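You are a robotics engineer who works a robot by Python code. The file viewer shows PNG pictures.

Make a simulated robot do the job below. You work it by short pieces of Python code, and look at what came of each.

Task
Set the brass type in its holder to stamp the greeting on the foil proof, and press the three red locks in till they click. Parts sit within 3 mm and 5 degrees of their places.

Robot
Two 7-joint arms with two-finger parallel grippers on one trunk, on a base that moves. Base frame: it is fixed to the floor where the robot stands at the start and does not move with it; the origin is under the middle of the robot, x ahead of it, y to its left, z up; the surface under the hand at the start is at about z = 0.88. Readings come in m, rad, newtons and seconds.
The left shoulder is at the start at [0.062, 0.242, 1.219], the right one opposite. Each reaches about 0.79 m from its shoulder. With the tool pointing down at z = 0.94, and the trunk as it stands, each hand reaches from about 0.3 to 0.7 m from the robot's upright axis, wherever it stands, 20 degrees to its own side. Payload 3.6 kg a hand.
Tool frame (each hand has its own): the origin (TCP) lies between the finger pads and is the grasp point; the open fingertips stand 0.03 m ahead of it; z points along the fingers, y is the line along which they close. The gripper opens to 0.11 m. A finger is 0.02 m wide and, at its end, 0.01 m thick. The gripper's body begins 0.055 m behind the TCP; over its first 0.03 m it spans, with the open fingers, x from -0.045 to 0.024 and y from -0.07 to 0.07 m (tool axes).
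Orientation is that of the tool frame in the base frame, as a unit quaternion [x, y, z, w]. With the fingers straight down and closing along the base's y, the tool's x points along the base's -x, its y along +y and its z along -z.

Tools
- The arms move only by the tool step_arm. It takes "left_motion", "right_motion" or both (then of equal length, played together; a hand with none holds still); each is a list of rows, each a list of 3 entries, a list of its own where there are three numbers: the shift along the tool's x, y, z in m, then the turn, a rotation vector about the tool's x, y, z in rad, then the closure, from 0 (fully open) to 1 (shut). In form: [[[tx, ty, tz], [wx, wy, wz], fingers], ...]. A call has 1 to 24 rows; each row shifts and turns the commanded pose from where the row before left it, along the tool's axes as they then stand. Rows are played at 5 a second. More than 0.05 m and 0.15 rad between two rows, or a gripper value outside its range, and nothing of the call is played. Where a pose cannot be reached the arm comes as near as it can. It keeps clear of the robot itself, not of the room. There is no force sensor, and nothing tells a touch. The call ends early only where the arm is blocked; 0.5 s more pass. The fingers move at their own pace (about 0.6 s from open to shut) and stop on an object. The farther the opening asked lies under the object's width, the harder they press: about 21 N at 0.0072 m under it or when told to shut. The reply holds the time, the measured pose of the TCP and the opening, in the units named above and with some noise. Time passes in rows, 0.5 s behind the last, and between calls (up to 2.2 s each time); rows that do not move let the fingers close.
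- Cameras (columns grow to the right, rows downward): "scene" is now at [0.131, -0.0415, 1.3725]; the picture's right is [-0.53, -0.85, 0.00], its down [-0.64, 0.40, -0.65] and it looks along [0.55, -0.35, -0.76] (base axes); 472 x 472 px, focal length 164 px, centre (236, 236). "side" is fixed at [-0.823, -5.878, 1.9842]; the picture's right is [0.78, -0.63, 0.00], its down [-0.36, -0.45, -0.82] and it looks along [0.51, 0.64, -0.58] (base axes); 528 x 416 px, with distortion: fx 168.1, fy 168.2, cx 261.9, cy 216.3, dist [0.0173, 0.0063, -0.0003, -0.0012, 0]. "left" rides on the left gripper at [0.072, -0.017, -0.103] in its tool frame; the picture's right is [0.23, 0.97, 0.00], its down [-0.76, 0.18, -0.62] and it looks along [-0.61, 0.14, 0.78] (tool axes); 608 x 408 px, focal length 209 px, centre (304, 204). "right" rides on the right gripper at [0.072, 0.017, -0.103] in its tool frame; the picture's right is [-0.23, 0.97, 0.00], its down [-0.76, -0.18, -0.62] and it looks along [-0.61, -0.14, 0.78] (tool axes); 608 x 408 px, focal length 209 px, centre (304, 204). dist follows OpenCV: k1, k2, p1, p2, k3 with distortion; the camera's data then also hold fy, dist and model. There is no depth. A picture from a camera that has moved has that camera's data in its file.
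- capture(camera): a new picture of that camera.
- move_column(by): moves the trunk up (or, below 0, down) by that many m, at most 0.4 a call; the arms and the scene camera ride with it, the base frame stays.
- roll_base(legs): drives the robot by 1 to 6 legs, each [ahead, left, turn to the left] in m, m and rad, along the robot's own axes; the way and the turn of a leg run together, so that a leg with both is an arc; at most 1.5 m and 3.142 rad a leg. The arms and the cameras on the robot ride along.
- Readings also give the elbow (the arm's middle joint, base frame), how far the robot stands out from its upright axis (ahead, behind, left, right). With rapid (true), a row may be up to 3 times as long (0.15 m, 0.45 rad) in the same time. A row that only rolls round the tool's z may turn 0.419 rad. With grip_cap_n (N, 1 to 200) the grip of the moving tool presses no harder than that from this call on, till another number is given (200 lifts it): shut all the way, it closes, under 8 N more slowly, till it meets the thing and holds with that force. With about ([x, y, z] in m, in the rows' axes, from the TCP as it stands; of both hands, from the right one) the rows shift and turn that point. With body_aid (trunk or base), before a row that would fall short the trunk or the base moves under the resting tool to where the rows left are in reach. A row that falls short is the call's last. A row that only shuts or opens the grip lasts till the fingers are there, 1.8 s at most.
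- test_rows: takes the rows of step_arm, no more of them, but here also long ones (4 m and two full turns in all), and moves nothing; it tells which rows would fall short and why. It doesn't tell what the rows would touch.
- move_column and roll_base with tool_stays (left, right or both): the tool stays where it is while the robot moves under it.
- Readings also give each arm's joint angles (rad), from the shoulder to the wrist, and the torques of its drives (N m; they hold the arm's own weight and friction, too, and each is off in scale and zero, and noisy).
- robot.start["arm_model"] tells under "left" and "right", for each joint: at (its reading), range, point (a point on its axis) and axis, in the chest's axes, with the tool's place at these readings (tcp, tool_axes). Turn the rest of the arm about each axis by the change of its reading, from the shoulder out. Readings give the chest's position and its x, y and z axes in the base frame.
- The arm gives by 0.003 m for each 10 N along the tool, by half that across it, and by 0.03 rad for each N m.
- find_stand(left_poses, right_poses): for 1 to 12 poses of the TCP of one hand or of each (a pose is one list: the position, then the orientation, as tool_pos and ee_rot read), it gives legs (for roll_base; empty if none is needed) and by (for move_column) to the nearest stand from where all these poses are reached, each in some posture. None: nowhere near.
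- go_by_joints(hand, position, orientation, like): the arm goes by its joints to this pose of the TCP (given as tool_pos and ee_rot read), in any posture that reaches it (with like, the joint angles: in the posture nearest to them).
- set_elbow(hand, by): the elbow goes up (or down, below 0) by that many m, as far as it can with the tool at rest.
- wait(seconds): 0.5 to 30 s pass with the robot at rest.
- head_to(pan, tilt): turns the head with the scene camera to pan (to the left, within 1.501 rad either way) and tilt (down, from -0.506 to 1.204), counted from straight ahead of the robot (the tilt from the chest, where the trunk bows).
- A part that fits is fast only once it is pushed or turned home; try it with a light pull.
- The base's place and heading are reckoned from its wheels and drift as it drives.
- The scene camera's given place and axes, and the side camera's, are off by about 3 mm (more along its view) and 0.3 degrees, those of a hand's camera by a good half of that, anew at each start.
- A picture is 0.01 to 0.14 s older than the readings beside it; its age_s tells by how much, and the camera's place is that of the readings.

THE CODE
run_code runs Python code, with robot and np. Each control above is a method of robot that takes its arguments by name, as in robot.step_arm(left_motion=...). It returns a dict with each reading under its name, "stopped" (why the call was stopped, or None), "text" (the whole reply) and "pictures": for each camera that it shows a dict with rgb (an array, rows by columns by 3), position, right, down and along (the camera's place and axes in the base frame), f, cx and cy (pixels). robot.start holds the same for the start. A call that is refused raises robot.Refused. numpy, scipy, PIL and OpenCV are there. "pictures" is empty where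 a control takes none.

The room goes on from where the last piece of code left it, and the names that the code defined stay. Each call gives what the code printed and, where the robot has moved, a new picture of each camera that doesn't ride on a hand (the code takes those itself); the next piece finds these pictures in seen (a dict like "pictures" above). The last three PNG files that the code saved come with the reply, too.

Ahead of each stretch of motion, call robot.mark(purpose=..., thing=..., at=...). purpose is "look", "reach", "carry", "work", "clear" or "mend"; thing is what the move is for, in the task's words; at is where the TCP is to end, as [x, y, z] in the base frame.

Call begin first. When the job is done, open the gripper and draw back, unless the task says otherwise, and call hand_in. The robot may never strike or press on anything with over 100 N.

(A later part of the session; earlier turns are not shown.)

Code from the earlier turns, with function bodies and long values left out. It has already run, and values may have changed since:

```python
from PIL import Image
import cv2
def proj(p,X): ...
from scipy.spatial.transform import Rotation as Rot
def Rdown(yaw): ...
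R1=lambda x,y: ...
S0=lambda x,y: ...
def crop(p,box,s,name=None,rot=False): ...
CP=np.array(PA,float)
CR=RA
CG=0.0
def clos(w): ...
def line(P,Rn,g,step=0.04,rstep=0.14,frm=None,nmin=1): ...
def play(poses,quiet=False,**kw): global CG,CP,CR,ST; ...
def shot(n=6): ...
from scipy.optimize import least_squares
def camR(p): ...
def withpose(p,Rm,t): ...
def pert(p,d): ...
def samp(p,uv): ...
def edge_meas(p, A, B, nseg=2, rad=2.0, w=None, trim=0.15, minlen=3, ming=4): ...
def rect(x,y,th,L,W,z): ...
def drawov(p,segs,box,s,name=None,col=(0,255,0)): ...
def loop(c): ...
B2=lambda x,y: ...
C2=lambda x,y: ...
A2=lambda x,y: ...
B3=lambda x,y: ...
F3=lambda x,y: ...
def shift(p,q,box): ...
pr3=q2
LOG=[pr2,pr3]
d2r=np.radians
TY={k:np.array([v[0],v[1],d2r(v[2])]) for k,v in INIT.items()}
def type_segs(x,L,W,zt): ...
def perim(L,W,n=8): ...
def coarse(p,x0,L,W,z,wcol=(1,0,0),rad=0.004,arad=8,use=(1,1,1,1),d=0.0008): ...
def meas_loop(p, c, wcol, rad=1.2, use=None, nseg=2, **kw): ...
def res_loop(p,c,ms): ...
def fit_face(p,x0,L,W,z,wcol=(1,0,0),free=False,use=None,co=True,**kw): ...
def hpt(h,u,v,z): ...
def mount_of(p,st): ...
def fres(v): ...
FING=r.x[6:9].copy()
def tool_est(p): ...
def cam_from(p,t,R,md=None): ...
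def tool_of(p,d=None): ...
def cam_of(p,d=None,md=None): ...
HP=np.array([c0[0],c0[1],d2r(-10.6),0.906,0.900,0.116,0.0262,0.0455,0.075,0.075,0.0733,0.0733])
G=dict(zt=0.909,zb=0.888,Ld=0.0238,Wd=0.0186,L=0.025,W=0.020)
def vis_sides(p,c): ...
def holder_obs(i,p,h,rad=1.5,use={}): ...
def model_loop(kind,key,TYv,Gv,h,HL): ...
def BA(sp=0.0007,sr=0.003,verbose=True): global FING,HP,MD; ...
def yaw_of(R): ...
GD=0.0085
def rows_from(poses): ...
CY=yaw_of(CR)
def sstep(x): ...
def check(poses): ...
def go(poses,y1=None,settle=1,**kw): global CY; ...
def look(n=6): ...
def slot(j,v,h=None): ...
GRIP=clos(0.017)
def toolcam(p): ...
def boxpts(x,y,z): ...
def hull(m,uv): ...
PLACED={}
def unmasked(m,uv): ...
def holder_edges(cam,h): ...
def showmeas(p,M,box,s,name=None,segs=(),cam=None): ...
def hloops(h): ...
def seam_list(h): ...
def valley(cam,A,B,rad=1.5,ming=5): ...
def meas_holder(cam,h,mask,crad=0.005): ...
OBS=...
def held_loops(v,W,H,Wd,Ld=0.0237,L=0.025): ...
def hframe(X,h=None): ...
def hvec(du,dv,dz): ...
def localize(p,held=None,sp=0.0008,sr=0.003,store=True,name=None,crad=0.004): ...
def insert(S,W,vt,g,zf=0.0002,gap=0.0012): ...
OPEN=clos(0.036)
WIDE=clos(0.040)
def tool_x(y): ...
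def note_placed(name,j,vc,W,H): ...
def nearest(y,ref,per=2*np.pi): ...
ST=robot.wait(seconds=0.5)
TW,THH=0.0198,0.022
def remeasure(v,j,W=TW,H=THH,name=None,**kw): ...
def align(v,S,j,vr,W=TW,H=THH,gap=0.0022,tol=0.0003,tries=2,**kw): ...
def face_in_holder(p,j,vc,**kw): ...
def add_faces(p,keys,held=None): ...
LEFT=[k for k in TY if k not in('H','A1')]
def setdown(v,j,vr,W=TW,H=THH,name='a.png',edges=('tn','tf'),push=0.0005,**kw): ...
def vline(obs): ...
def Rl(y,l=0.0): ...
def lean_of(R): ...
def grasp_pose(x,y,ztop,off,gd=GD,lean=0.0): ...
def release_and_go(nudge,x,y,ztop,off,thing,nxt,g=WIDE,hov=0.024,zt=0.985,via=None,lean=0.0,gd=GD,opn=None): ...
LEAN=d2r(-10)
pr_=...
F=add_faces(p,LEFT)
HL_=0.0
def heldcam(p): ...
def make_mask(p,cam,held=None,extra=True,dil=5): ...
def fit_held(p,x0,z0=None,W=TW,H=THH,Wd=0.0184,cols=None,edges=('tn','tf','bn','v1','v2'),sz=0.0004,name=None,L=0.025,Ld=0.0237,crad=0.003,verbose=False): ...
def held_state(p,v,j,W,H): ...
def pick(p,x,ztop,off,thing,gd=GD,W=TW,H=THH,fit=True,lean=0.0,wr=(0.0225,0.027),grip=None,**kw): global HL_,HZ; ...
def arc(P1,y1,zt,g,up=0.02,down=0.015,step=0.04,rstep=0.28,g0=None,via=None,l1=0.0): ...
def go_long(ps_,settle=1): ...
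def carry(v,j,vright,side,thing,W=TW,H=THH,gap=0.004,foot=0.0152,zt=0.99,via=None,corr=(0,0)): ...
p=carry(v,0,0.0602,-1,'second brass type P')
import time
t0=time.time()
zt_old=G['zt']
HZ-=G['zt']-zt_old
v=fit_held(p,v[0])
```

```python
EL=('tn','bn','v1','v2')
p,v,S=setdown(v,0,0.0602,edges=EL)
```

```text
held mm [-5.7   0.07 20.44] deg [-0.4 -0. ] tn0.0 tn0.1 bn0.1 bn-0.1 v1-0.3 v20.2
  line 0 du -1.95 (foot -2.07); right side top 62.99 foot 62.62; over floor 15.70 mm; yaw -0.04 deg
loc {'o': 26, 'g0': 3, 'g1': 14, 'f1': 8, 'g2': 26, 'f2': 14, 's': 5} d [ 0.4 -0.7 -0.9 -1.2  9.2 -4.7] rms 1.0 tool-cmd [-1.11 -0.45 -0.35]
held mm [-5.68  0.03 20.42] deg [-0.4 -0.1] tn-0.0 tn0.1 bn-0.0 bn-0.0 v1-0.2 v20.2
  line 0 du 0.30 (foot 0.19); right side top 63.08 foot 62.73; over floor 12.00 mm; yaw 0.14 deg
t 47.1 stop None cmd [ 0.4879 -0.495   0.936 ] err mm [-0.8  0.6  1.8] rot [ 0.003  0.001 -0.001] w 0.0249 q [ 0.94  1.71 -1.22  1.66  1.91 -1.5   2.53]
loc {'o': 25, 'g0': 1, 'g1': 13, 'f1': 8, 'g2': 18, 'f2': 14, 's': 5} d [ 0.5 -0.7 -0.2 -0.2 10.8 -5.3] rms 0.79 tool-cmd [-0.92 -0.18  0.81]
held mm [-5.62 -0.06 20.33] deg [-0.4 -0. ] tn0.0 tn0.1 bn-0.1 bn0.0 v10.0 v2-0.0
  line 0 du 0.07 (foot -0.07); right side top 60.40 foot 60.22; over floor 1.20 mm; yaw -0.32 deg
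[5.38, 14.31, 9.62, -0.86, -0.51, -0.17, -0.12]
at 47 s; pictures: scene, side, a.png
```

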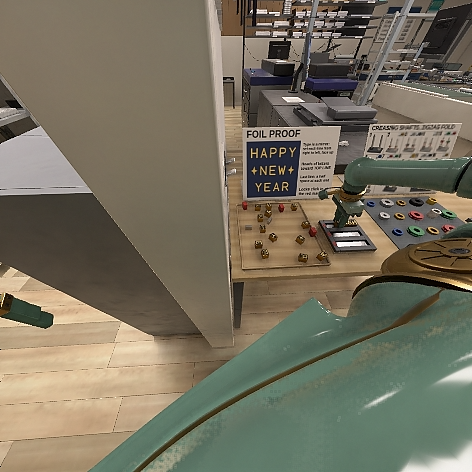

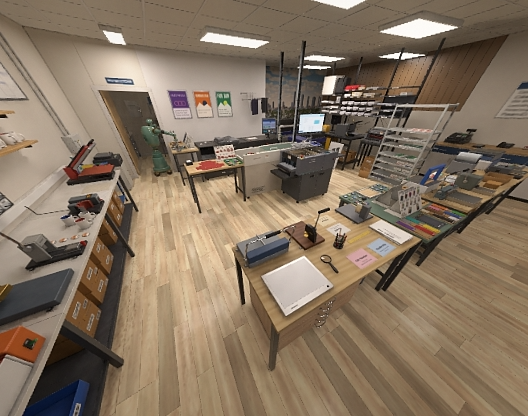

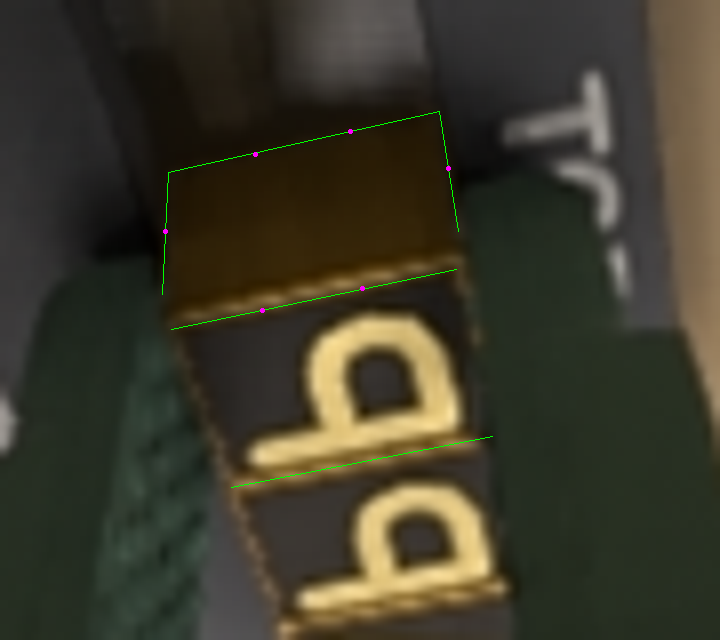

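```python
def nudge(S,vr,W=TW): 
    return hvec(0,float(np.clip(vr-0.0003-((S['vb']+S['vt'])/2-W/2),-0.002,0)),-float(np.clip(S['zb']-0.0002,0,0.002)))
def after_release(pr_,v,name,j,vc,W=TW,H=THH,face=True):
    localize(pr_,(v[0],v[2],W,H))
    if face: print(name,'du,v,yaw',face_in_holder(pr_,j,vc))
    note_placed(name,j,vc,W,H)
    if name in LEFT: LEFT.remove(name)
LEFT.remove('P1')
pr_,p=release_and_go(nudge(S,0.0602),TY['Y1'],nearest(TY['Y1'][2]+np.pi/2,CY),G['zt'],0.002,'second brass type P','brass type Y')
after_release(pr_,v,'P1',0,0.0701);HL_=0.0
crop(pr_,(252,110,372,240),5,'b.png')
F=add_faces(p,LEFT)
drawov(cam_of(p),sum([loop(rect(*x,G['zt'])) for x in F.values()],[]),(0,0,608,300),2.2,'a.png')
```

```text
t 50.8 stop None cmd [ 0.4917 -0.2313  0.9526] err mm [-0.8  1.8  1.6] rot [ 0.001  0.002 -0.001] w 0.04 q [ 1.    1.29 -1.03  2.04  1.95 -1.85  2.79]
loc {'o': 23, 'g0': 3, 'g1': 12, 'f1': 7, 'g2': 14, 'f2': 13, 's': 4} d [ 0.  -0.3  0.2 -0.6  9.5 -4.5] rms 0.75 tool-cmd [-0.2  -0.63 -0.01]
P1 du,v,yaw [ 0.2  69.85 -0.33  7.    0.49]
Y1 [0.1 0.5] -0.5 8 0.19
Y2 [ 4.1 -0.6] 7.0 7 0.39
E1 [0.  0.4] -0.2 6 0.33
E2 [0.5 0.1] -0.4 6 0.21
R [1.3 0.9] -1.4 7 0.32
K [0.8 0.6] 0.2 8 0.13
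T [0.4 0.8] -0.2 8 0.25
at 51 s; pictures: scene, side, b.png, a.png
```

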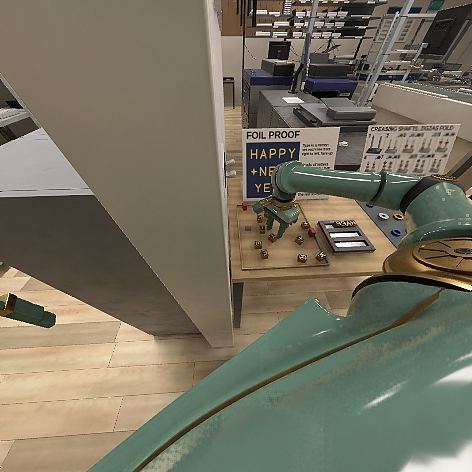

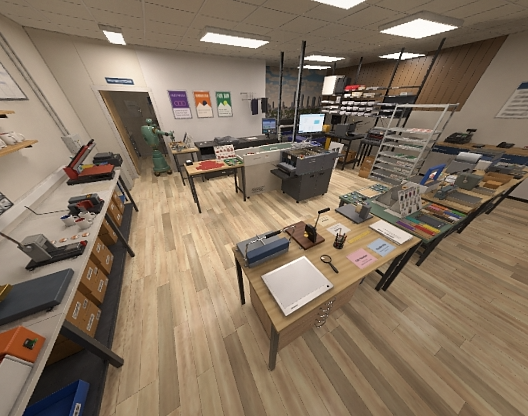

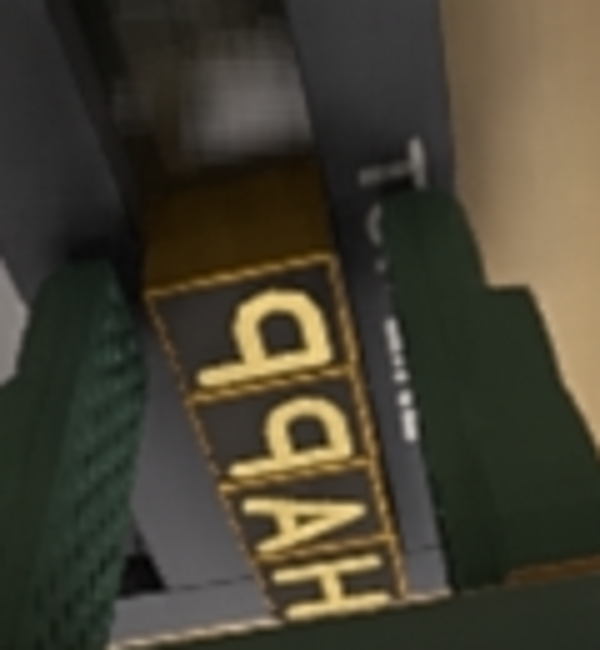

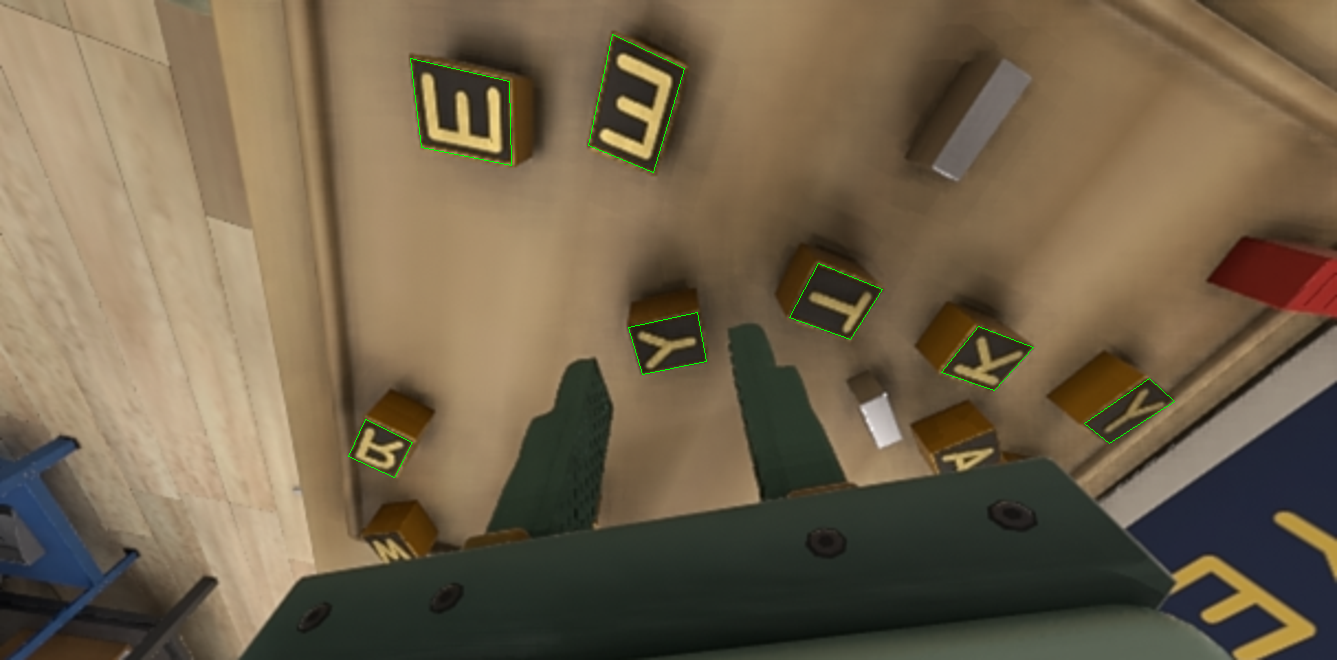

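```python
for k in ('Y2','R'): TY[k]=F[k][:3].copy()
pY=p
q,v=pick(p,F['Y1'],G['zt'],0.002,'brass type Y')
p=carry(v,0,0.0800,1,'brass type Y',corr=(-0.001,0))
p,v,S=setdown(v,0,0.0800)
```

```text
t 52.1 stop None cmd [ 0.4926 -0.2326  0.9271] err mm [-0.3 -0.9  0. ] rot [0.002 0.003 0.001] w 0.0252 q [ 1.01  1.29 -1.12  2.01  1.87 -1.76  2.74]
held mm [ 2.9   0.2  19.79] deg [-0.4  0. ] tn-0.0 tn-0.1 tf0.3 tf0.4 bn-0.2 bn-0.1 v1-0.1 v20.0
Traceback (most recent call last):
  File "code40", line 83, in carry
    robot.mark(purpose='carry',thing=thing,at=list(P));go_long(ps_)
                                                       ~~~~~~~^^^^^
  File "code40", line 78, in go_long
    go(ps_,settle=settle)
    ~~^^^^^^^^^^^^^^^^^^^
  File "code25", line 36, in go
    play(poses,**kw);CY=y
    ~~~~^^^^^^^^^^^^
  File "code15", line 19, in play
    ST=robot.step_arm(right_motion=rows_from(poses),**kw)
Refused: row 3 steps farther than a row can; nothing moved
at 52 s; pictures: scene, side
```

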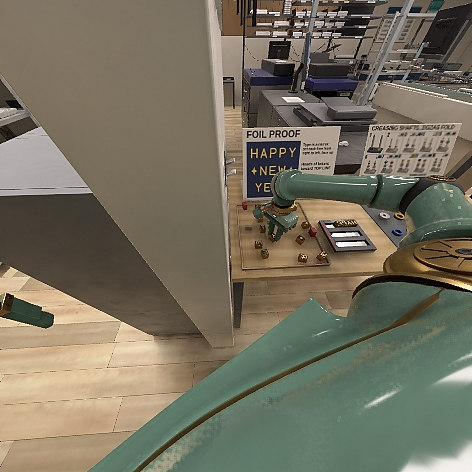

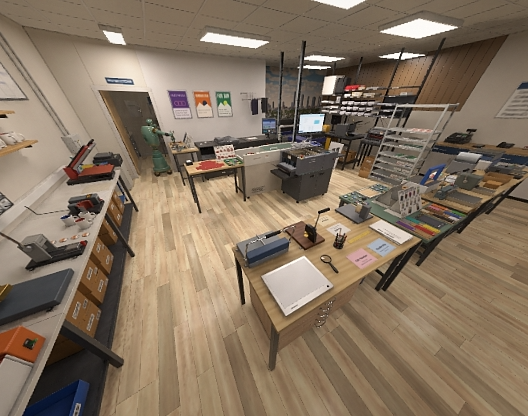

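```python
def arc(P1,y1,zt,g,up=0.02,down=0.015,step=0.044,g0=None,via=None,l1=0.0):
    P0=CP.copy();y0=CY;l0=lean_of(CR);P1=np.array(P1,float);rstep=0.146
    if abs(l0)<1e-6:l0=0.0
    A=P0+[0,0,up];B=P1+[0,0,down];out=[]
    if up>0: out.append((A,CR,g if g0 is None else g0))
    s=np.linspace(0,1,400);h=sstep(s)
    C1=np.r_[A[:2],max(zt,A[2])];C2=np.r_[B[:2],max(zt,B[2])]
    xy=A[:2]+np.outer(h,B[:2]-A[:2])
    if via is not None: xy=xy+np.outer(4*h*(1-h),np.array(via)-(A[:2]+B[:2])/2)
    z=A[2]+(C1[2]-A[2])*np.sin(np.clip(s/0.3,0,1)*np.pi/2);z=z+(C2[2]-C1[2])*h
    z=z+(B[2]-C2[2])*(1-np.sin(np.clip((1-s)/0.3,0,1)*np.pi/2))
    X=np.c_[xy,z];Y=y0+(y1-y0)*h;Lr=l0+(l1-l0)*h
    c=np.r_[0,np.cumsum(np.maximum(np.linalg.norm(np.diff(X,axis=0),axis=1)/step,np.hypot(np.diff(Y),np.diff(Lr))/rstep))]
    ez=0.25 if c[-1]<15 else 0.0
    n=int(np.ceil(c[-1]*(1+ez/2)))
    u=np.arange(1,n+1)/n;u=(1-ez)*u+ez*sstep(u)
    for uu in u:
        ss=np.interp(uu*c[-1],c,s);out.append((np.array([np.interp(ss,s,X[:,j]) for j in range(3)]),Rl(np.interp(ss,s,Y),np.interp(ss,s,Lr)),g))
    if down>0: out.append((P1,Rl(y1,l1),g))
    return out
p=carry(v,0,0.0800,1,'brass type Y',corr=(-0.001,0))
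p,v,S=setdown(v,0,0.0800)
```

```text
t 57.2 stop None cmd [ 0.4894 -0.4745  0.9503] err mm [ 0.1 -0.7  1.5] rot [-0.    -0.003  0.001] w 0.0252 q [ 0.99  1.75 -1.23  1.67  2.07 -1.43 -0.73]
loc {'o': 36, 'g1': 21, 'f1': 1, 'g2': 22, 'f2': 13, 's': 2} d [-0.3 -0.2  0.5  4.1 -1.2 -0.1] rms 1.18 tool-cmd [-0.67 -1.5   2.38]
held mm [ 2.98  0.   19.52] deg [ 0.2 -0. ] tn-0.1 tn0.0 tf0.1 tf0.0
  line 0 du -1.29 (foot -1.25); right side top 82.42 foot 82.47; over floor 17.84 mm; yaw 0.01 deg
loc {'o': 34, 'g1': 21, 'f1': 2, 'g2': 21, 'f2': 13, 's': 2} d [ 0.1 -0.4 -0.3  2.2  2.6 -2.5] rms 0.98 tool-cmd [ 0.39 -1.09  0.96]
held mm [ 2.95  0.   19.48] deg [ 0. -0.] tn-0.0 tn0.0
  line 0 du 0.82 (foot 0.82); right side top 82.75 foot 82.82; over floor 11.02 mm; yaw -0.08 deg
loc {'o': 35, 'g1': 20, 'f1': 2, 'g2': 21, 'f2': 13, 's': 2} d [-0.3 -0.1 -0.5  1.6  0.5 -2.6] rms 0.93 tool-cmd [ 0.75 -0.36  0.84]
held mm [ 2.95  0.   19.48] deg [-0. -0.] tn-0.1 tn0.1
  line 0 du 0.29 (foot 0.31); right side top 82.92 foot 82.98; over floor 10.90 mm; yaw -0.08 deg
t 59.0 stop None cmd [ 0.4887 -0.4787  0.934 ] err mm [-0.1 -0.1  2. ] rot [-0.    -0.003 -0.003] w 0.0252 q [ 0.96  1.73 -1.25  1.64  2.04 -1.37 -0.76]
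loc {'o': 35, 'g0': 2, 'g1': 20, 'f1': 1, 'g2': 18, 'f2': 13, 's': 2} d [-0.1  0.2 -0.4  4.  -1.2 -3.2] rms 1.07 tool-cmd [ 0.52 -0.01  0.9 ]
held mm [ 2.97 -0.   19.48] deg [-0. -0.] tn-0.0 tn0.0
  line 0 du -0.23 (foot -0.18); right side top 79.78 foot 79.90; over floor 0.05 mm; yaw -0.16 deg
[4.47, 13.08, 8.64, -1.02, -0.21, -0.72, -0.09]
at 59 s; pictures: scene, side, a.png
```

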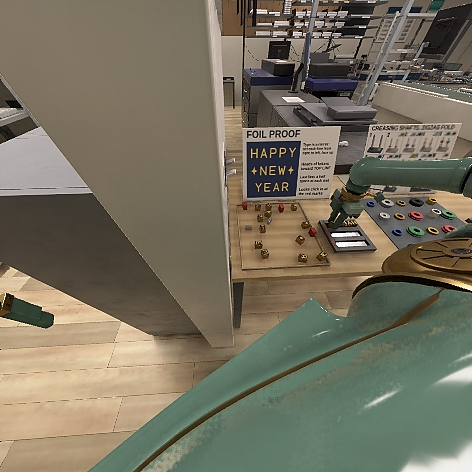

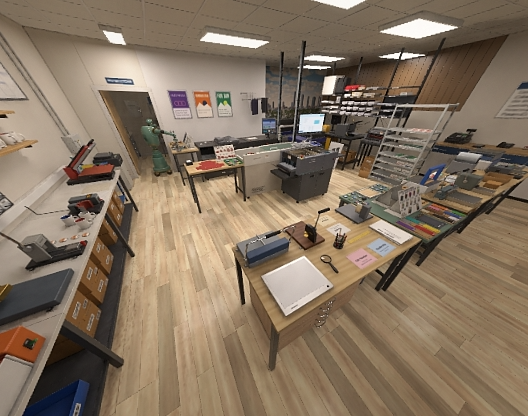

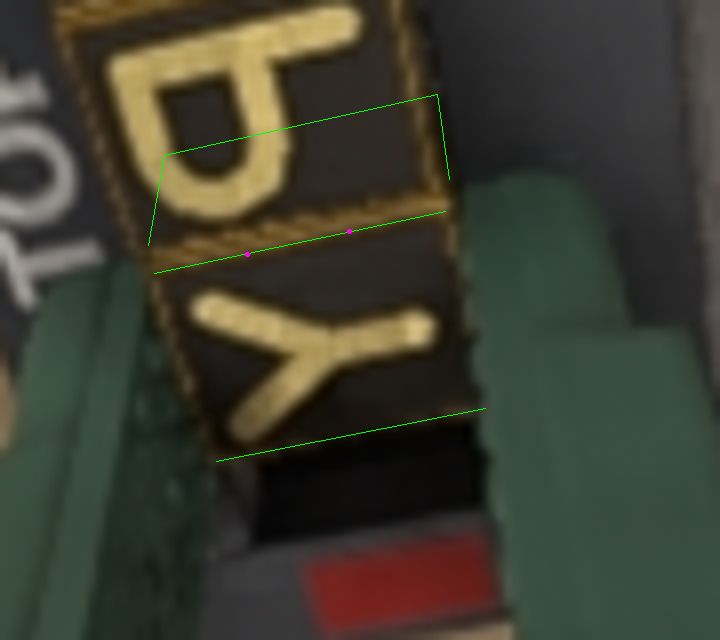

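```python
def carry(v,j,vright,side,thing,W=TW,H=THH,gap=0.004,foot=0.0150,zt=0.99,via=None,corr=(0,0)):
    y=HP[2]+side*np.pi/2;c=slot(j,vright+gap+W/2)
    P=np.r_[c[:2],HP[4]+foot+H+v[2]]-v[0]*tool_x(y)+hvec(corr[0],corr[1],0)
    ps_=arc(P,y,zt,CG,down=0.016,via=via,l1=HL_);t=check(ps_[:24]);assert t.startswith('every'),t
    robot.mark(purpose='carry',thing=thing,at=list(P));go_long(ps_,settle=2)
    p=look(8);localize(p,(v[0],v[2],W,H));return p
def show_tray(p,F,name='a.png'):
    drawov(cam_of(p),sum([loop(rect(*x,G['zt'])) for x in F.values()],[]),(0,0,608,300),2.0,name)
LEFT.remove('Y1')
pr_,p=release_and_go(nudge(S,0.0800),TY['S2'],nearest(TY['S2'][2]+np.pi/2,CY,np.pi),G['zt'],0.001,'brass type Y','brass type star')
after_release(pr_,v,'Y1',0,0.0900)
crop(pr_,(222,10,372,230),4,'b.png')
F=add_faces(p,LEFT);show_tray(p,F,'c.png');pS2=p
q,v=pick(p,F['S2'],G['zt'],0.001,'brass type star');LEFT.remove('S2')
p=carry(v,1,0.0002,1,'brass type star')
p,v,S=setdown(v,1,0.0002)
```

```text
t 62.2 stop None cmd [ 0.4555 -0.3228  0.9526] err mm [ 1.3  1.  -3. ] rot [-0.003  0.002  0.   ] w 0.0397 q [ 1.02  1.63 -1.2   2.1   1.9  -1.55 -0.74]
loc {'o': 32, 'g0': 3, 'g1': 16, 'g2': 20, 'f2': 13, 's': 2} d [-0.1 -0.5 -0.7  1.9 -0.8 -1.7] rms 0.69 tool-cmd [-0.88 -0.97  0.22]
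Y1 du,v,yaw [-0.05 89.8  -2.74  6.    0.53]
A2 [-1.9  0.2] -1.8 8 0.12
Y2 [-3.8 -1.3] 0.8 8 0.12
S2 [-0.3  0.9] 0.9 8 0.27
W [2.7 3.2] -1.2 8 0.17
K [-1.5 -0.5] 0.6 8 0.23
t 63.6 stop None cmd [ 0.4542 -0.3226  0.9306] err mm [ 1.3 -0.6 -1. ] rot [-0.004  0.    -0.002] w 0.0251 q [ 0.99  1.61 -1.23  2.09  1.84 -1.49 -0.76]
held mm [ 1.81  0.14 20.72] deg [-1.1 -0.1] tn-0.1 tn0.1 tf0.2 tf0.2 bn-0.1 bn-0.2 v1-0.2 v20.1
t 65.9 stop None cmd [ 0.4299 -0.5453  0.951 ] err mm [0.6 3.1 1.6] rot [-0.004 -0.001  0.001] w 0.0251 q [ 1.1   1.92 -1.46  1.65  2.11 -1.31 -0.99]
loc {'o': 22, 'g1': 8, 'g2': 16, 's': 2} d [ 0.  -0.2 -0.6 -3.3  0.2  0.5] rms 1.1 tool-cmd [-0.04  2.27  0.24]
held mm [ 1.89 -0.   20.53] deg [ 0.5 -0. ] tn-0.1 tn-0.1 tf0.1 tf0.2
  line 1 du -0.39 (foot -0.36); right side top 6.20 foot 5.85; over floor 15.44 mm; yaw 0.06 deg
loc {'o': 21, 'g1': 6, 'g2': 15, 's': 2} d [-0.1  0.6  1.3 -3.8 -2.   0.4] rms 1.1 tool-cmd [-0.08  2.21  1.22]
held mm [ 1.88  0.   20.53] deg [ 0.5 -0. ] tn-0.1 tn-0.1 tf0.1 tf0.1
  line 1 du -0.04 (foot -0.00); right side top 2.73 foot 2.43; over floor 13.38 mm; yaw 0.09 deg
t 67.4 stop None cmd [ 0.429  -0.5516  0.9346] err mm [0.1 2.8 1.6] rot [-0.003  0.     0.004] w 0.0251 q [ 1.09  1.9  -1.5   1.61  2.1  -1.26 -1.04]
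loc {'o': 18, 'g1': 5, 'g2': 10, 's': 2} d [-0.8 -0.4  0.3 -1.9 -3.   0.1] rms 1.21 tool-cmd [-0.02  2.05  2.4 ]
held mm [ 1.86  0.   20.52] deg [ 0.4 -0. ] tn-0.1 tn-0.1 tf0.1 tf0.1
  line 1 du 0.10 (foot 0.15); right side top -0.24 foot -0.47; over floor 1.18 mm; yaw 0.11 deg
[1.26, 10.71, 7.88, -1.82, -0.33, 0.17, -0.07]
at 67 s; pictures: scene, side, b.png, c.png, a.png
```

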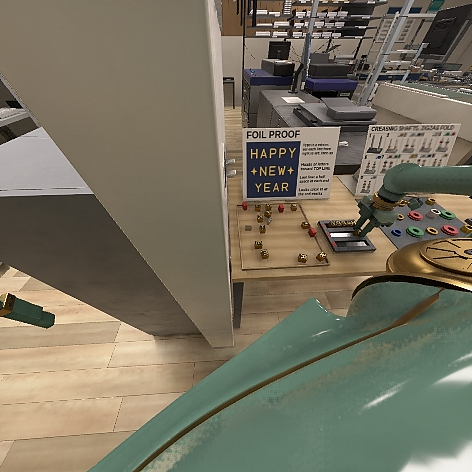

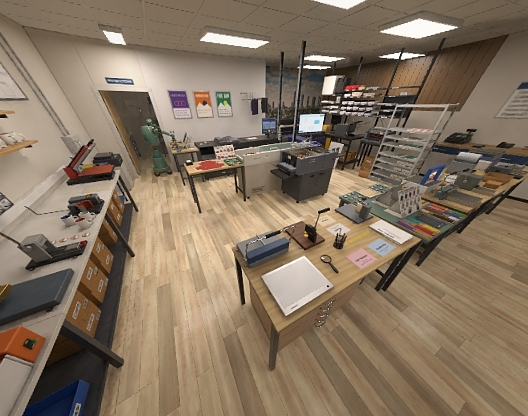

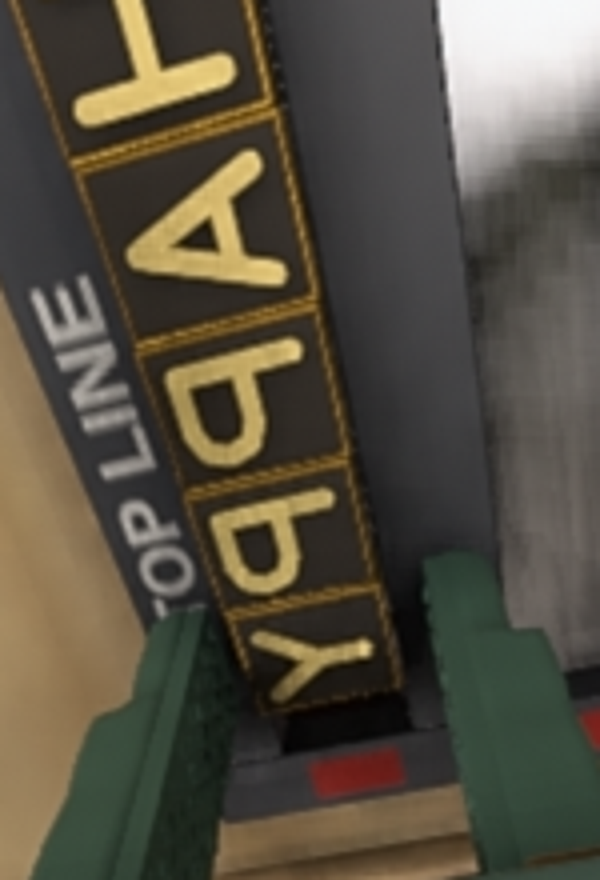

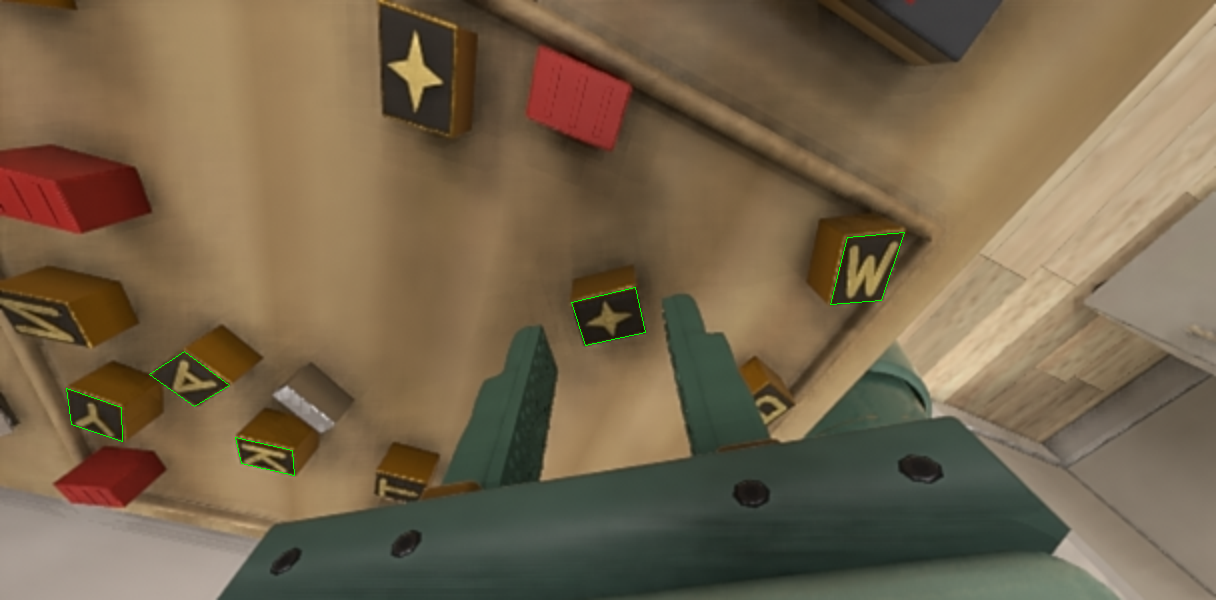

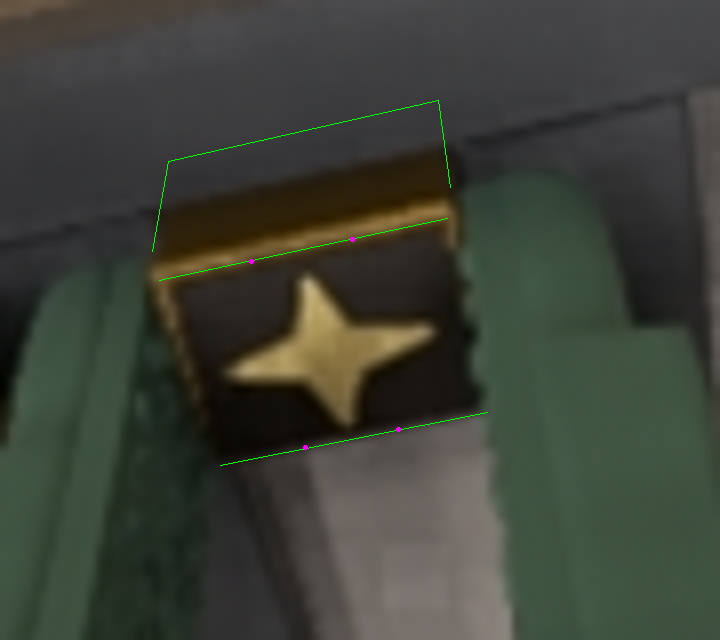

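```python
for k in ('W',): TY[k]=F[k][:3].copy()
def tile(items,name,cols=3):
    ims=[crop(p,b,s) for p,b,s in items];w=max(i.width for i in ims);h=max(i.height for i in ims)
    out=Image.new('RGB',(w*cols,h*((len(ims)+cols-1)//cols)))
    for k,i in enumerate(ims): out.paste(i,((k%cols)*w,(k//cols)*h))
    out.save(name)
pA=LOG[8];pP2=LOG[15];pP1=LOG[21]
tile([(pS2,(250,15,330,95),6),(pA,(375,0,455,80),6),(pr3,(125,0,205,80),6),(pS2,(0,55,80,135),6),(pS2,(15,200,95,280),6),(pY,(528,85,608,165),6)],'a.png')
tile([(pY,(400,15,480,95),6),(pP2,(15,15,111,111),5),(pP2,(95,150,175,230),6),(pS2,(115,160,195,240),6),(pr3,(420,115,500,195),6),(pP1,(140,170,220,250),6)],'b.png')
```

```text
at 67 s; pictures: a.png, b.png
```

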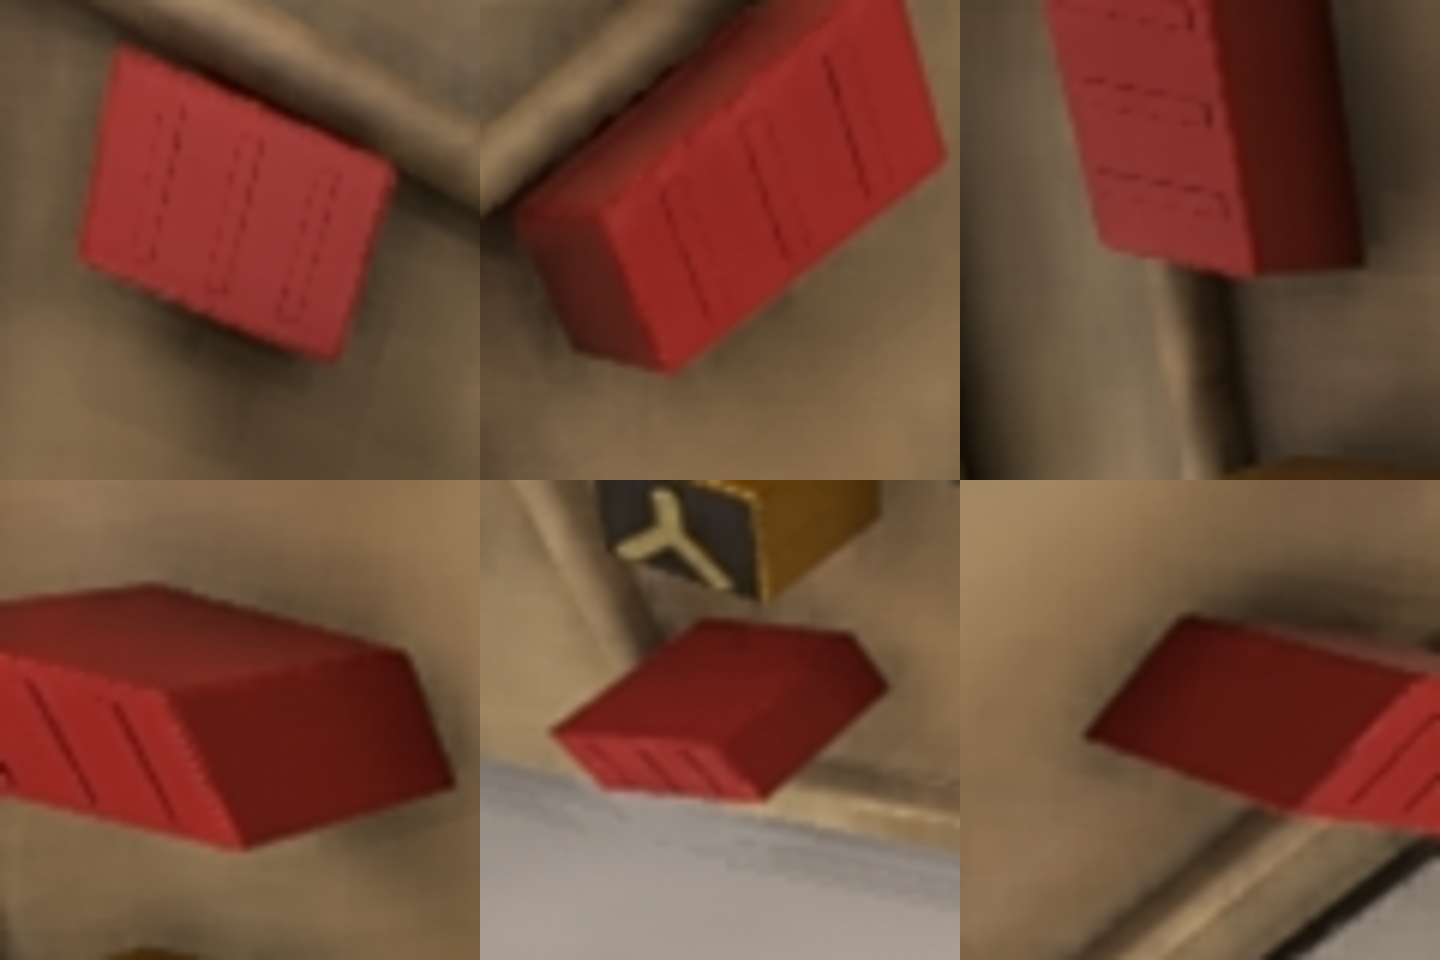

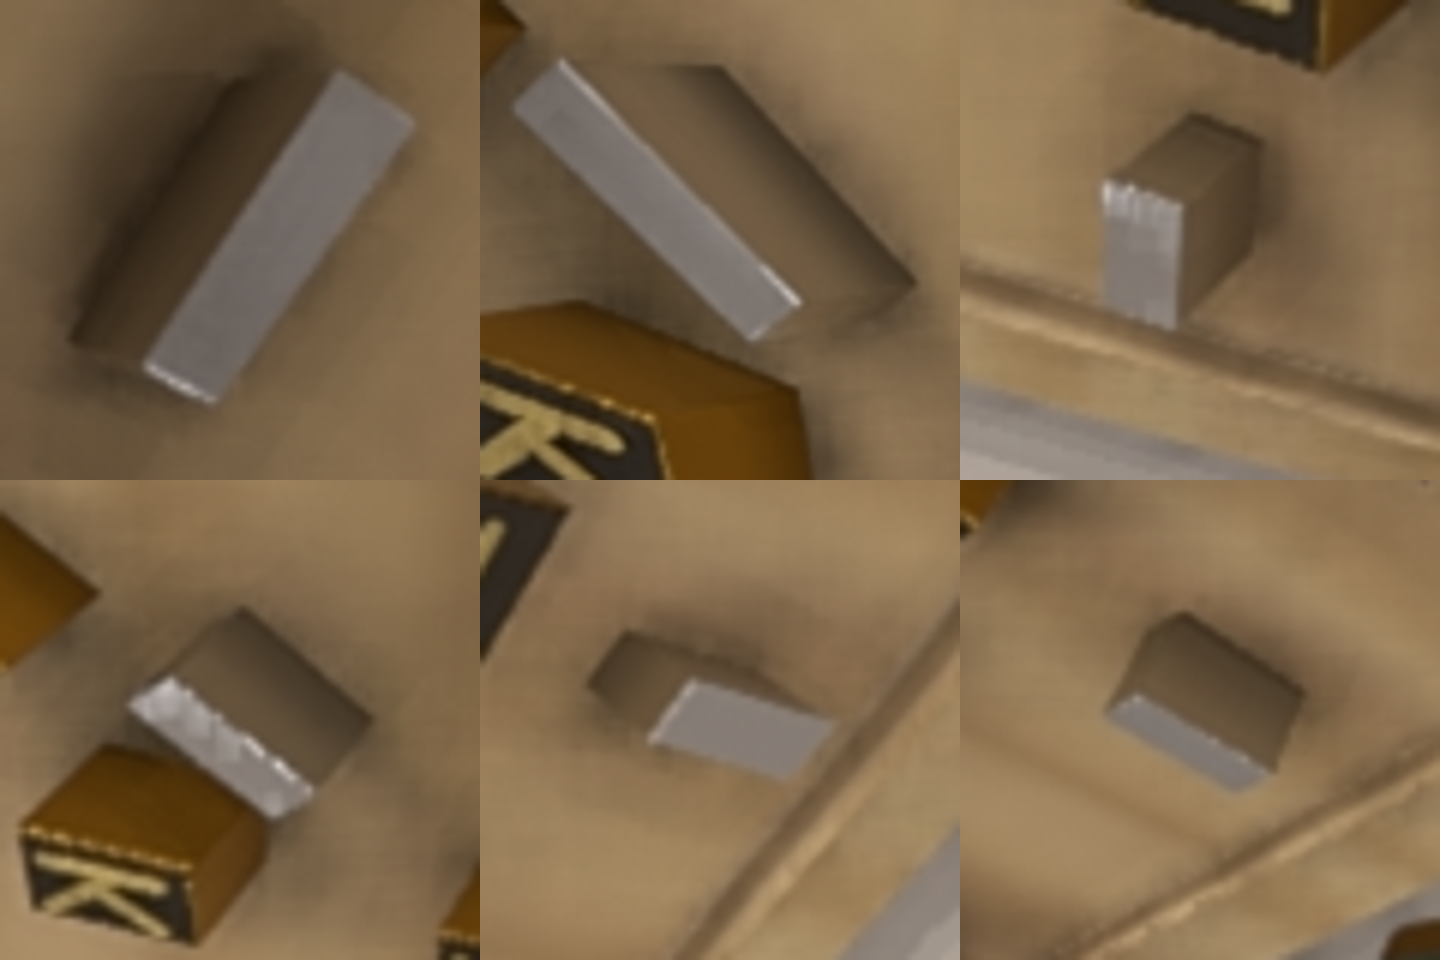

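```python
def idx(p): return [k for k,q in enumerate(LOG) if q is p][0]
def tray_BA():
    ob=[o for o in OBS if o[1]=='face'];keys=sorted({o[2] for o in ob});vs=sorted({o[0] for o in ob if o[0]>1})
    x0=np.r_[np.concatenate([TY[k] for k in keys]),np.concatenate([LOG[i].get('d',np.zeros(6)) for i in vs])];n=3*len(keys)
    def f(x):
        T=dict(zip(keys,x[:n].reshape(-1,3)));dv=dict(zip(vs,x[n:].reshape(-1,6)));cams={i:cam_of(LOG[i],dv.get(i)) for i in [0,1]+vs}
        return np.concatenate([res_loop(cams[i],rect(*T[k],G['Ld'],G['Wd'],G['zt']),ms)/0.3 for i,_,k,ms in ob]+[np.r_[d[:3]/0.0008,d[3:]/0.003] for d in dv.values()]+[(x[:n]-x0[:n])/0.1])
    r=least_squares(f,x0,loss='soft_l1',f_scale=2,x_scale=1e-3,max_nfev=15)
    TY.update(dict(zip(keys,r.x[:n].reshape(-1,3))))
    for i,d in zip(vs,r.x[n:].reshape(-1,6)): LOG[i]['d']=d;print(i,np.round(d*1e3,1))
add_faces(pA,['S1']);tray_BA()
def T_(p,box,s,k,pts,lab): return [(p,box[0]+(x-480*(k%3))/s,box[1]+(y-480*(k//3))/s,l) for (x,y),l in zip(pts,lab)]
CO={'L1':T_(pS2,(250,15),6,0,[(118,42),(401,170),(338,367),(76,258)],'tttt')+T_(pA,(375,0),6,1,[(603,208),(671,378),(950,158),(510,208),(568,349)],'tttbb')+T_(pr3,(125,0),6,2,[(1099,247),(1253,279),(1367,265)],'ttb'),
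 'L2':T_(pS2,(0,55),6,3,[(163,693),(243,852),(457,787),(407,652),(155,582)],'ttbbb')+[B2(412,1046)+('t',),B2(486,1048)+('t',),B2(474,1130)+('t',),B2(406,1127)+('t',),B2(419,975)+('b',),B2(483,978)+('b',)],
 'L3':T_(pS2,(15,200),6,4,[(548,732),(600,791),(766,803),(718,745),(704,616),(848,631),(892,686)],'ttttbbb')+T_(pY,(528,85),6,5,[(1420,680),(1293,812),(1084,738),(1187,613)],'ttbb'),
 'HA':T_(pP2,(15,15),5,1,[(562,58),(512,106),(753,344),(803,303),(723,66),(917,283)],'ttttbb')+T_(pS2,(115,160),6,3,[(170,676),(127,706),(274,821),(316,793),(243,606),(374,718)],'ttttbb'),
 'HB':T_(pY,(400,15),6,0,[(338,68),(418,122),(213,407),(141,369),(69,342)],'ttttb')+T_(pP2,(95,150),6,2,[(1102,178),(1186,203),(1178,333),(1193,113),(1263,141)],'tttbb')+T_(pr3,(420,115),6,4,[(693,678),(647,742),(790,781),(837,722),(627,630),(585,684)],'ttttbb')+T_(pP1,(140,170),6,5,[(1135,692),(1104,715),(1240,795),(1277,770),(1186,611),(1307,692)],'ttttbb')}
OT={'L1':np.array([0.478,-0.388,d2r(-5)]),'L2':np.array([0.638,-0.330,d2r(0)]),'L3':np.array([0.692,-0.178,d2r(15)]),'HA':np.array([0.574,-0.252,d2r(-50)]),'HB':np.array([0.565,-0.156,d2r(70)])}
OD={'L':np.array([0.025,0.016,0.030]),'H':np.array([0.025,0.010,0.018])}
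ks=list(OT)
def fo(x):
    od={'L':x[15:18],'H':x[18:21]};R_=[]
    for i,k in enumerate(ks):
        L_,W_,H_=od[k[0]]
        for p_,u,v_,l in CO[k]:
            uv=proj(cam_of(p_),rect(*x[3*i:3*i+3],L_,W_,G['zb']+(H_ if l=='t' else 0)));d=uv-[u,v_];R_.append(d[np.argmin((d**2).sum(1))])
    return np.ravel(R_)
r=least_squares(fo,np.r_[np.concatenate([OT[k] for k in ks]),OD['L'],OD['H']],loss='soft_l1',f_scale=0.5,x_scale=1e-3)
for i,k in enumerate(ks): OT[k]=r.x[3*i:3*i+3];print(k,OT[k][:2],np.degrees(OT[k][2]))
OD={'L':r.x[15:18],'H':r.x[18:21]};print(OD,np.sqrt(np.mean(r.fun**2)),np.abs(r.fun).max())
print({k:np.round(np.r_[TY[k][:2],np.degrees(TY[k][2])],4) for k in LEFT})
```

```text
S1 [0.3 0. ] -1.0 8 0.23
8 [-0.4  0.1 -0.3  0.1 -0.   0.1]
15 [ 0.1 -0.5  0.7 -0.3  0.4 -1.2]
21 [-0.8  0.3  1.2 -2.7 -3.3 -2. ]
27 [-0.2 -0.4  0.2 -1.4  4.4 -3. ]
34 [ 0.2 -1.   0.2  2.  -4.6 -1.1]
L1 [ 0.4777 -0.3867] -8.141281821722096
L2 [ 0.6396 -0.3288] -3.3165075809468525
L3 [ 0.6941 -0.1766] 3.9328379406964715
HA [ 0.5733 -0.2568] -50.12100505064639
HB [ 0.5634 -0.155 ] 76.2399689498903
{'L': array([0.025 , 0.0154, 0.0272]), 'H': array([0.0252, 0.0098, 0.0195])} 1.8539412745396153 9.487255135149077
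{'A2': array([ 0.6213, -0.2605, 39.5424]), 'Y2': array([ 0.6698, -0.2305, 67.6207]), 'S1': array([ 0.5214, -0.3835, 85.3161]), 'N': array([ 0.663, -0.282,  0.   ]), 'E1': array([ 0.4722, -0.1655, 78.7782]), 'E2': array([ 0.4282, -0.1735, -1.0323]), 'W': array([  0.3722,  -0.3597, 106.8305]), 'R': array([  0.381 ,  -0.2934, 242.3598]), 'F': array([  0.6346,  -0.3888, -10.8882]), 'K': array([ 0.6032, -0.2181, -9.7098]), 'T': array([  0.5425,  -0.2069, -10.2808])}
at 67 s; pictures: none, as the robot has not moved
```

```python
res=r.fun.reshape(-1,2);k0=0
for k in ks:
    n=len(CO[k]);print(k,[(idx(c[0]),c[3],tuple(np.round(e,1).tolist())) for c,e in zip(CO[k],res[k0:k0+n])]);k0+=n
```

```text
L1 [(34, 't', (0.7, -0.2)), (34, 't', (-0.4, -0.2)), (34, 't', (-0.0, -1.1)), (34, 't', (0.7, -1.2)), (8, 't', (0.1, -0.2)), (8, 't', (-0.4, -0.6)), (8, 't', (0.5, 0.3)), (8, 'b', (0.6, 0.4)), (8, 'b', (0.9, 0.6)), (1, 't', (0.7, -0.0)), (1, 't', (1.1, -0.0)), (1, 'b', (0.1, 1.3))]
L2 [(34, 't', (0.3, 0.1)), (34, 't', (-0.3, -0.3)), (34, 'b', (0.5, -0.1)), (34, 'b', (0.2, -0.5)), (34, 'b', (-0.2, 0.1)), (0, 't', (1.3, 0.4)), (0, 't', (0.4, 0.8)), (0, 't', (0.0, 0.3)), (0, 't', (0.5, 0.1)), (0, 'b', (-0.1, -0.2)), (0, 'b', (-0.2, 0.0))]
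L3 [(34, 't', (-0.5, -0.3)), (34, 't', (0.9, -0.2)), (34, 't', (-0.3, -0.1)), (34, 't', (-1.1, -0.2)), (34, 'b', (-0.4, 0.0)), (34, 'b', (0.5, -0.2)), (34, 'b', (0.3, 0.3)), (27, 't', (0.3, -0.7)), (27, 't', (0.2, 0.1)), (27, 'b', (-0.6, -0.5)), (27, 'b', (-1.4, -0.1))]
HA [(15, 't', (-0.5, 0.6)), (15, 't', (9.5, -9.0)), (15, 't', (9.1, -7.4)), (15, 't', (-0.9, 0.8)), (15, 'b', (-0.5, 0.2)), (15, 'b', (0.2, 0.7)), (34, 't', (-0.7, 0.1)), (34, 't', (6.5, -4.9)), (34, 't', (6.3, -4.3)), (34, 't', (-0.7, 0.3)), (34, 'b', (-0.2, -0.3)), (34, 'b', (-0.3, 0.1))]
HB [(27, 't', (-0.4, -0.2)), (27, 't', (-0.5, -0.5)), (27, 't', (0.1, -0.3)), (27, 't', (-0.1, -0.9)), (27, 'b', (-0.8, -0.2)), (15, 't', (0.1, 0.4)), (15, 't', (-0.7, 1.0)), (15, 't', (-0.5, -0.3)), (15, 'b', (-0.2, -0.3)), (15, 'b', (0.1, -0.4)), (1, 't', (0.2, 0.4)), (1, 't', (0.3, -0.3)), (1, 't', (-0.3, -0.1)), (1, 't', (0.1, 0.2)), (1, 'b', (-0.7, -0.1)), (1, 'b', (-0.4, 0.4)), (21, 't', (0.4, 0.3)), (21, 't', (-0.8, 0.1)), (21, 't', (-0.7, -0.2)), (21, 't', (-0.7, 0.8)), (21, 'b', (-0.7, -0.5)), (21, 'b', (-0.1, -0.2))]
at 67 s; pictures: none, as the robot has not moved
```

```python
x0=r.x.copy();x0[9:11]+=0.0098*np.array([0.767,0.641])*np.array([1,1])*1.0
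best=None
for sgn in (1,-1):
    x0=r.x.copy();x0[9:11]+=sgn*0.0098*np.array([0.767,0.641])
    rr=least_squares(fo,x0,loss='soft_l1',f_scale=0.5,x_scale=1e-3)
    if best is None or rr.cost<best.cost: best=rr
r=best
for i,k in enumerate(ks): OT[k]=r.x[3*i:3*i+3];print(k,OT[k][:2],np.degrees(OT[k][2]))
OD={'L':r.x[15:18],'H':r.x[18:21]};print(OD,np.sqrt(np.mean(r.fun**2)),np.abs(r.fun).max())
LEFTO=list(OT)
def poly_dist(A,B):
    def pe(P,Q):
        d=1e9
        for a,b in loop(Q):
            t=np.clip(((P-a)@(b-a))/((b-a)@(b-a)),0,1);d=min(d,np.linalg.norm(P-(a+t[:,None]*(b-a)),axis=1).min())
        return d
    ins=cv2.intersectConvexConvex(A.astype(np.float32)*1000,B.astype(np.float32)*1000)[0]>0
    return -1e-3 if ins else min(pe(A,B),pe(B,A))
def footprints(skip):
    D={k:rect(*TY[k],0.025,0.02,0)[:,:2] for k in LEFT if k!=skip}
    D.update({k:rect(*OT[k],*OD[k[0]][:2],0)[:,:2] for k in LEFTO if k!=skip});return D
def room(k,y,off,w):
    x=TY[k] if k in TY else OT[k];c=x[:2]-off*tool_x(y)[:2];e=Rdown(y).as_matrix()[:2,1];out={}
    for s in (1,-1):
        f=c+s*e*(w/2+0.0055);Fp=rect(f[0],f[1],y+np.pi/2,0.011,0.021,0)[:,:2]
        for n,Q in footprints(k).items():
            d=poly_dist(Fp,Q)
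            if d<0.012: out[n]=round(min(d*1e3,out.get(n,99)),1)
    return out
for k in ['N','E1','E2','W','S1','Y2','A2','R']: print(k,room(k,TY[k][2]+np.pi/2,0.002,0.038))
for k in ks: print(k,room(k,OT[k][2]+np.pi/2,0.0,0.038))
print('HA',room('HA',OT['HA'][2]+np.pi/2,0.005,0.036),room('HA',OT['HA'][2]+np.pi/2,-0.005,0.036))
```

```text
L1 [ 0.4777 -0.3867] -8.141280783430172
L2 [ 0.6396 -0.3288] -3.3165078476576535
L3 [ 0.6941 -0.1766] 3.9328127169294214
HA [ 0.5804 -0.2508] -49.60004006424893
HB [ 0.5635 -0.1549] 76.22731962020256
{'L': array([0.025 , 0.0154, 0.0272]), 'H': array([0.0252, 0.0098, 0.0194])} 0.48548833250739165 1.4386618174287378
N {'A2': np.float64(4.4)}
E1 {}
E2 {'E1': np.float64(1.8)}
W {}
S1 {}
Y2 {'A2': np.float64(11.6), 'N': np.float64(10.5)}
A2 {'HA': np.float64(8.3), 'Y2': np.float64(10.7)}
R {}
L1 {'S1': np.float64(2.7)}
L2 {}
L3 {}
HA {'A2': np.float64(1.9)}
HB {}
HA {'K': np.float64(8.7), 'A2': -1.0} {'A2': np.float64(6.9)}
at 67 s; pictures: none, as the robot has not moved
```

```python
def tray_loc(p,skip=(),held=None):
    # refine the hand's pose on the other blocks in sight, then fit every block again
    c=cam_of(p);m=make_mask(p,c,held);ob=[]
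    for k in LEFT:
        cc=rect(*TY[k],0.025,0.02,G['zt'])
        if k in skip or ((cc-c['position'])@c['along']).min()<0.02 or not unmasked(m,proj(c,np.r_[cc,[cc.mean(0)]])).all(): continue
        vv,n,e=fit_face(c,TY[k],G['Ld'],G['Wd'],G['zt'])
        if n>=7 and e<0.4 and np.linalg.norm(vv[:2]-TY[k][:2])<0.004: ob.append((k,meas_loop(c,rect(*vv,G['zt']),(1,0,0))))
    if ob:
        f=lambda d:np.concatenate([res_loop(cam_of(p,d),rect(*TY[k],G['Ld'],G['Wd'],G['zt']),ms)/0.8 for k,ms in ob]+[d[:3]/0.0008,d[3:]/0.003])
        p['d']=least_squares(f,np.zeros(6),loss='soft_l1',f_scale=1.5,x_scale=1e-3).x
        print('tray loc',[k for k,_ in ob],np.round(p['d']*1e3,1))
def target_fit(p,k,name='c.png',**kw):
    tray_loc(p,skip=(k,) if k in ('N',) else ());vv,n,e=fit_face(cam_of(p),TY[k],G['Ld'],G['Wd'],G['zt'],**kw)
    print(k,np.round((vv[:2]-TY[k][:2])*1e3,1),round(np.degrees(vv[2]-TY[k][2]),1),n,round(e,2))
    drawov(cam_of(p),loop(rect(*vv,G['zt'])),(100,20,520,270),2.5,name)
    assert n>=6 and e<0.5
    return vv
W38=clos(0.038)
pr_,p=release_and_go(nudge(S,0.0002),TY['N'],nearest(TY['N'][2]+np.pi/2,CY,np.pi),G['zt'],0.0015,'brass type star','brass type N',g=W38)
after_release(pr_,v,'S2',1,0.0100)
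crop(pr_,(182,80,372,250),4,'b.png')
vv=target_fit(p,'N');pN=p
TY['N']=vv[:3].copy();print(room('N',vv[2]+np.pi/2,0.0015,0.038))
```

```text
t 71.1 stop None cmd [ 0.663  -0.2805  0.9526] err mm [-1.7  2.2  2. ] rot [-0.003  0.     0.   ] w 0.0378 q [ 1.27  0.96 -1.1   1.15  1.93 -1.93 -0.48]
loc {'o': 16, 'g1': 5, 'g2': 8, 's': 1} d [-0.4 -0.6 -0.6 -4.  -3.2  3.9] rms 0.98 tool-cmd [0.23 0.8  0.49]
S2 du,v,yaw [ 0.05 10.55  0.85  8.    0.4 ]
tray loc ['Y2'] [-0.2  0.7  0.4  0.7  0.1  0.2]
N [2.2 2.3] -3.8 7 0.29
{'A2': np.float64(3.4)}
at 71 s; pictures: scene, side, b.png, c.png
```

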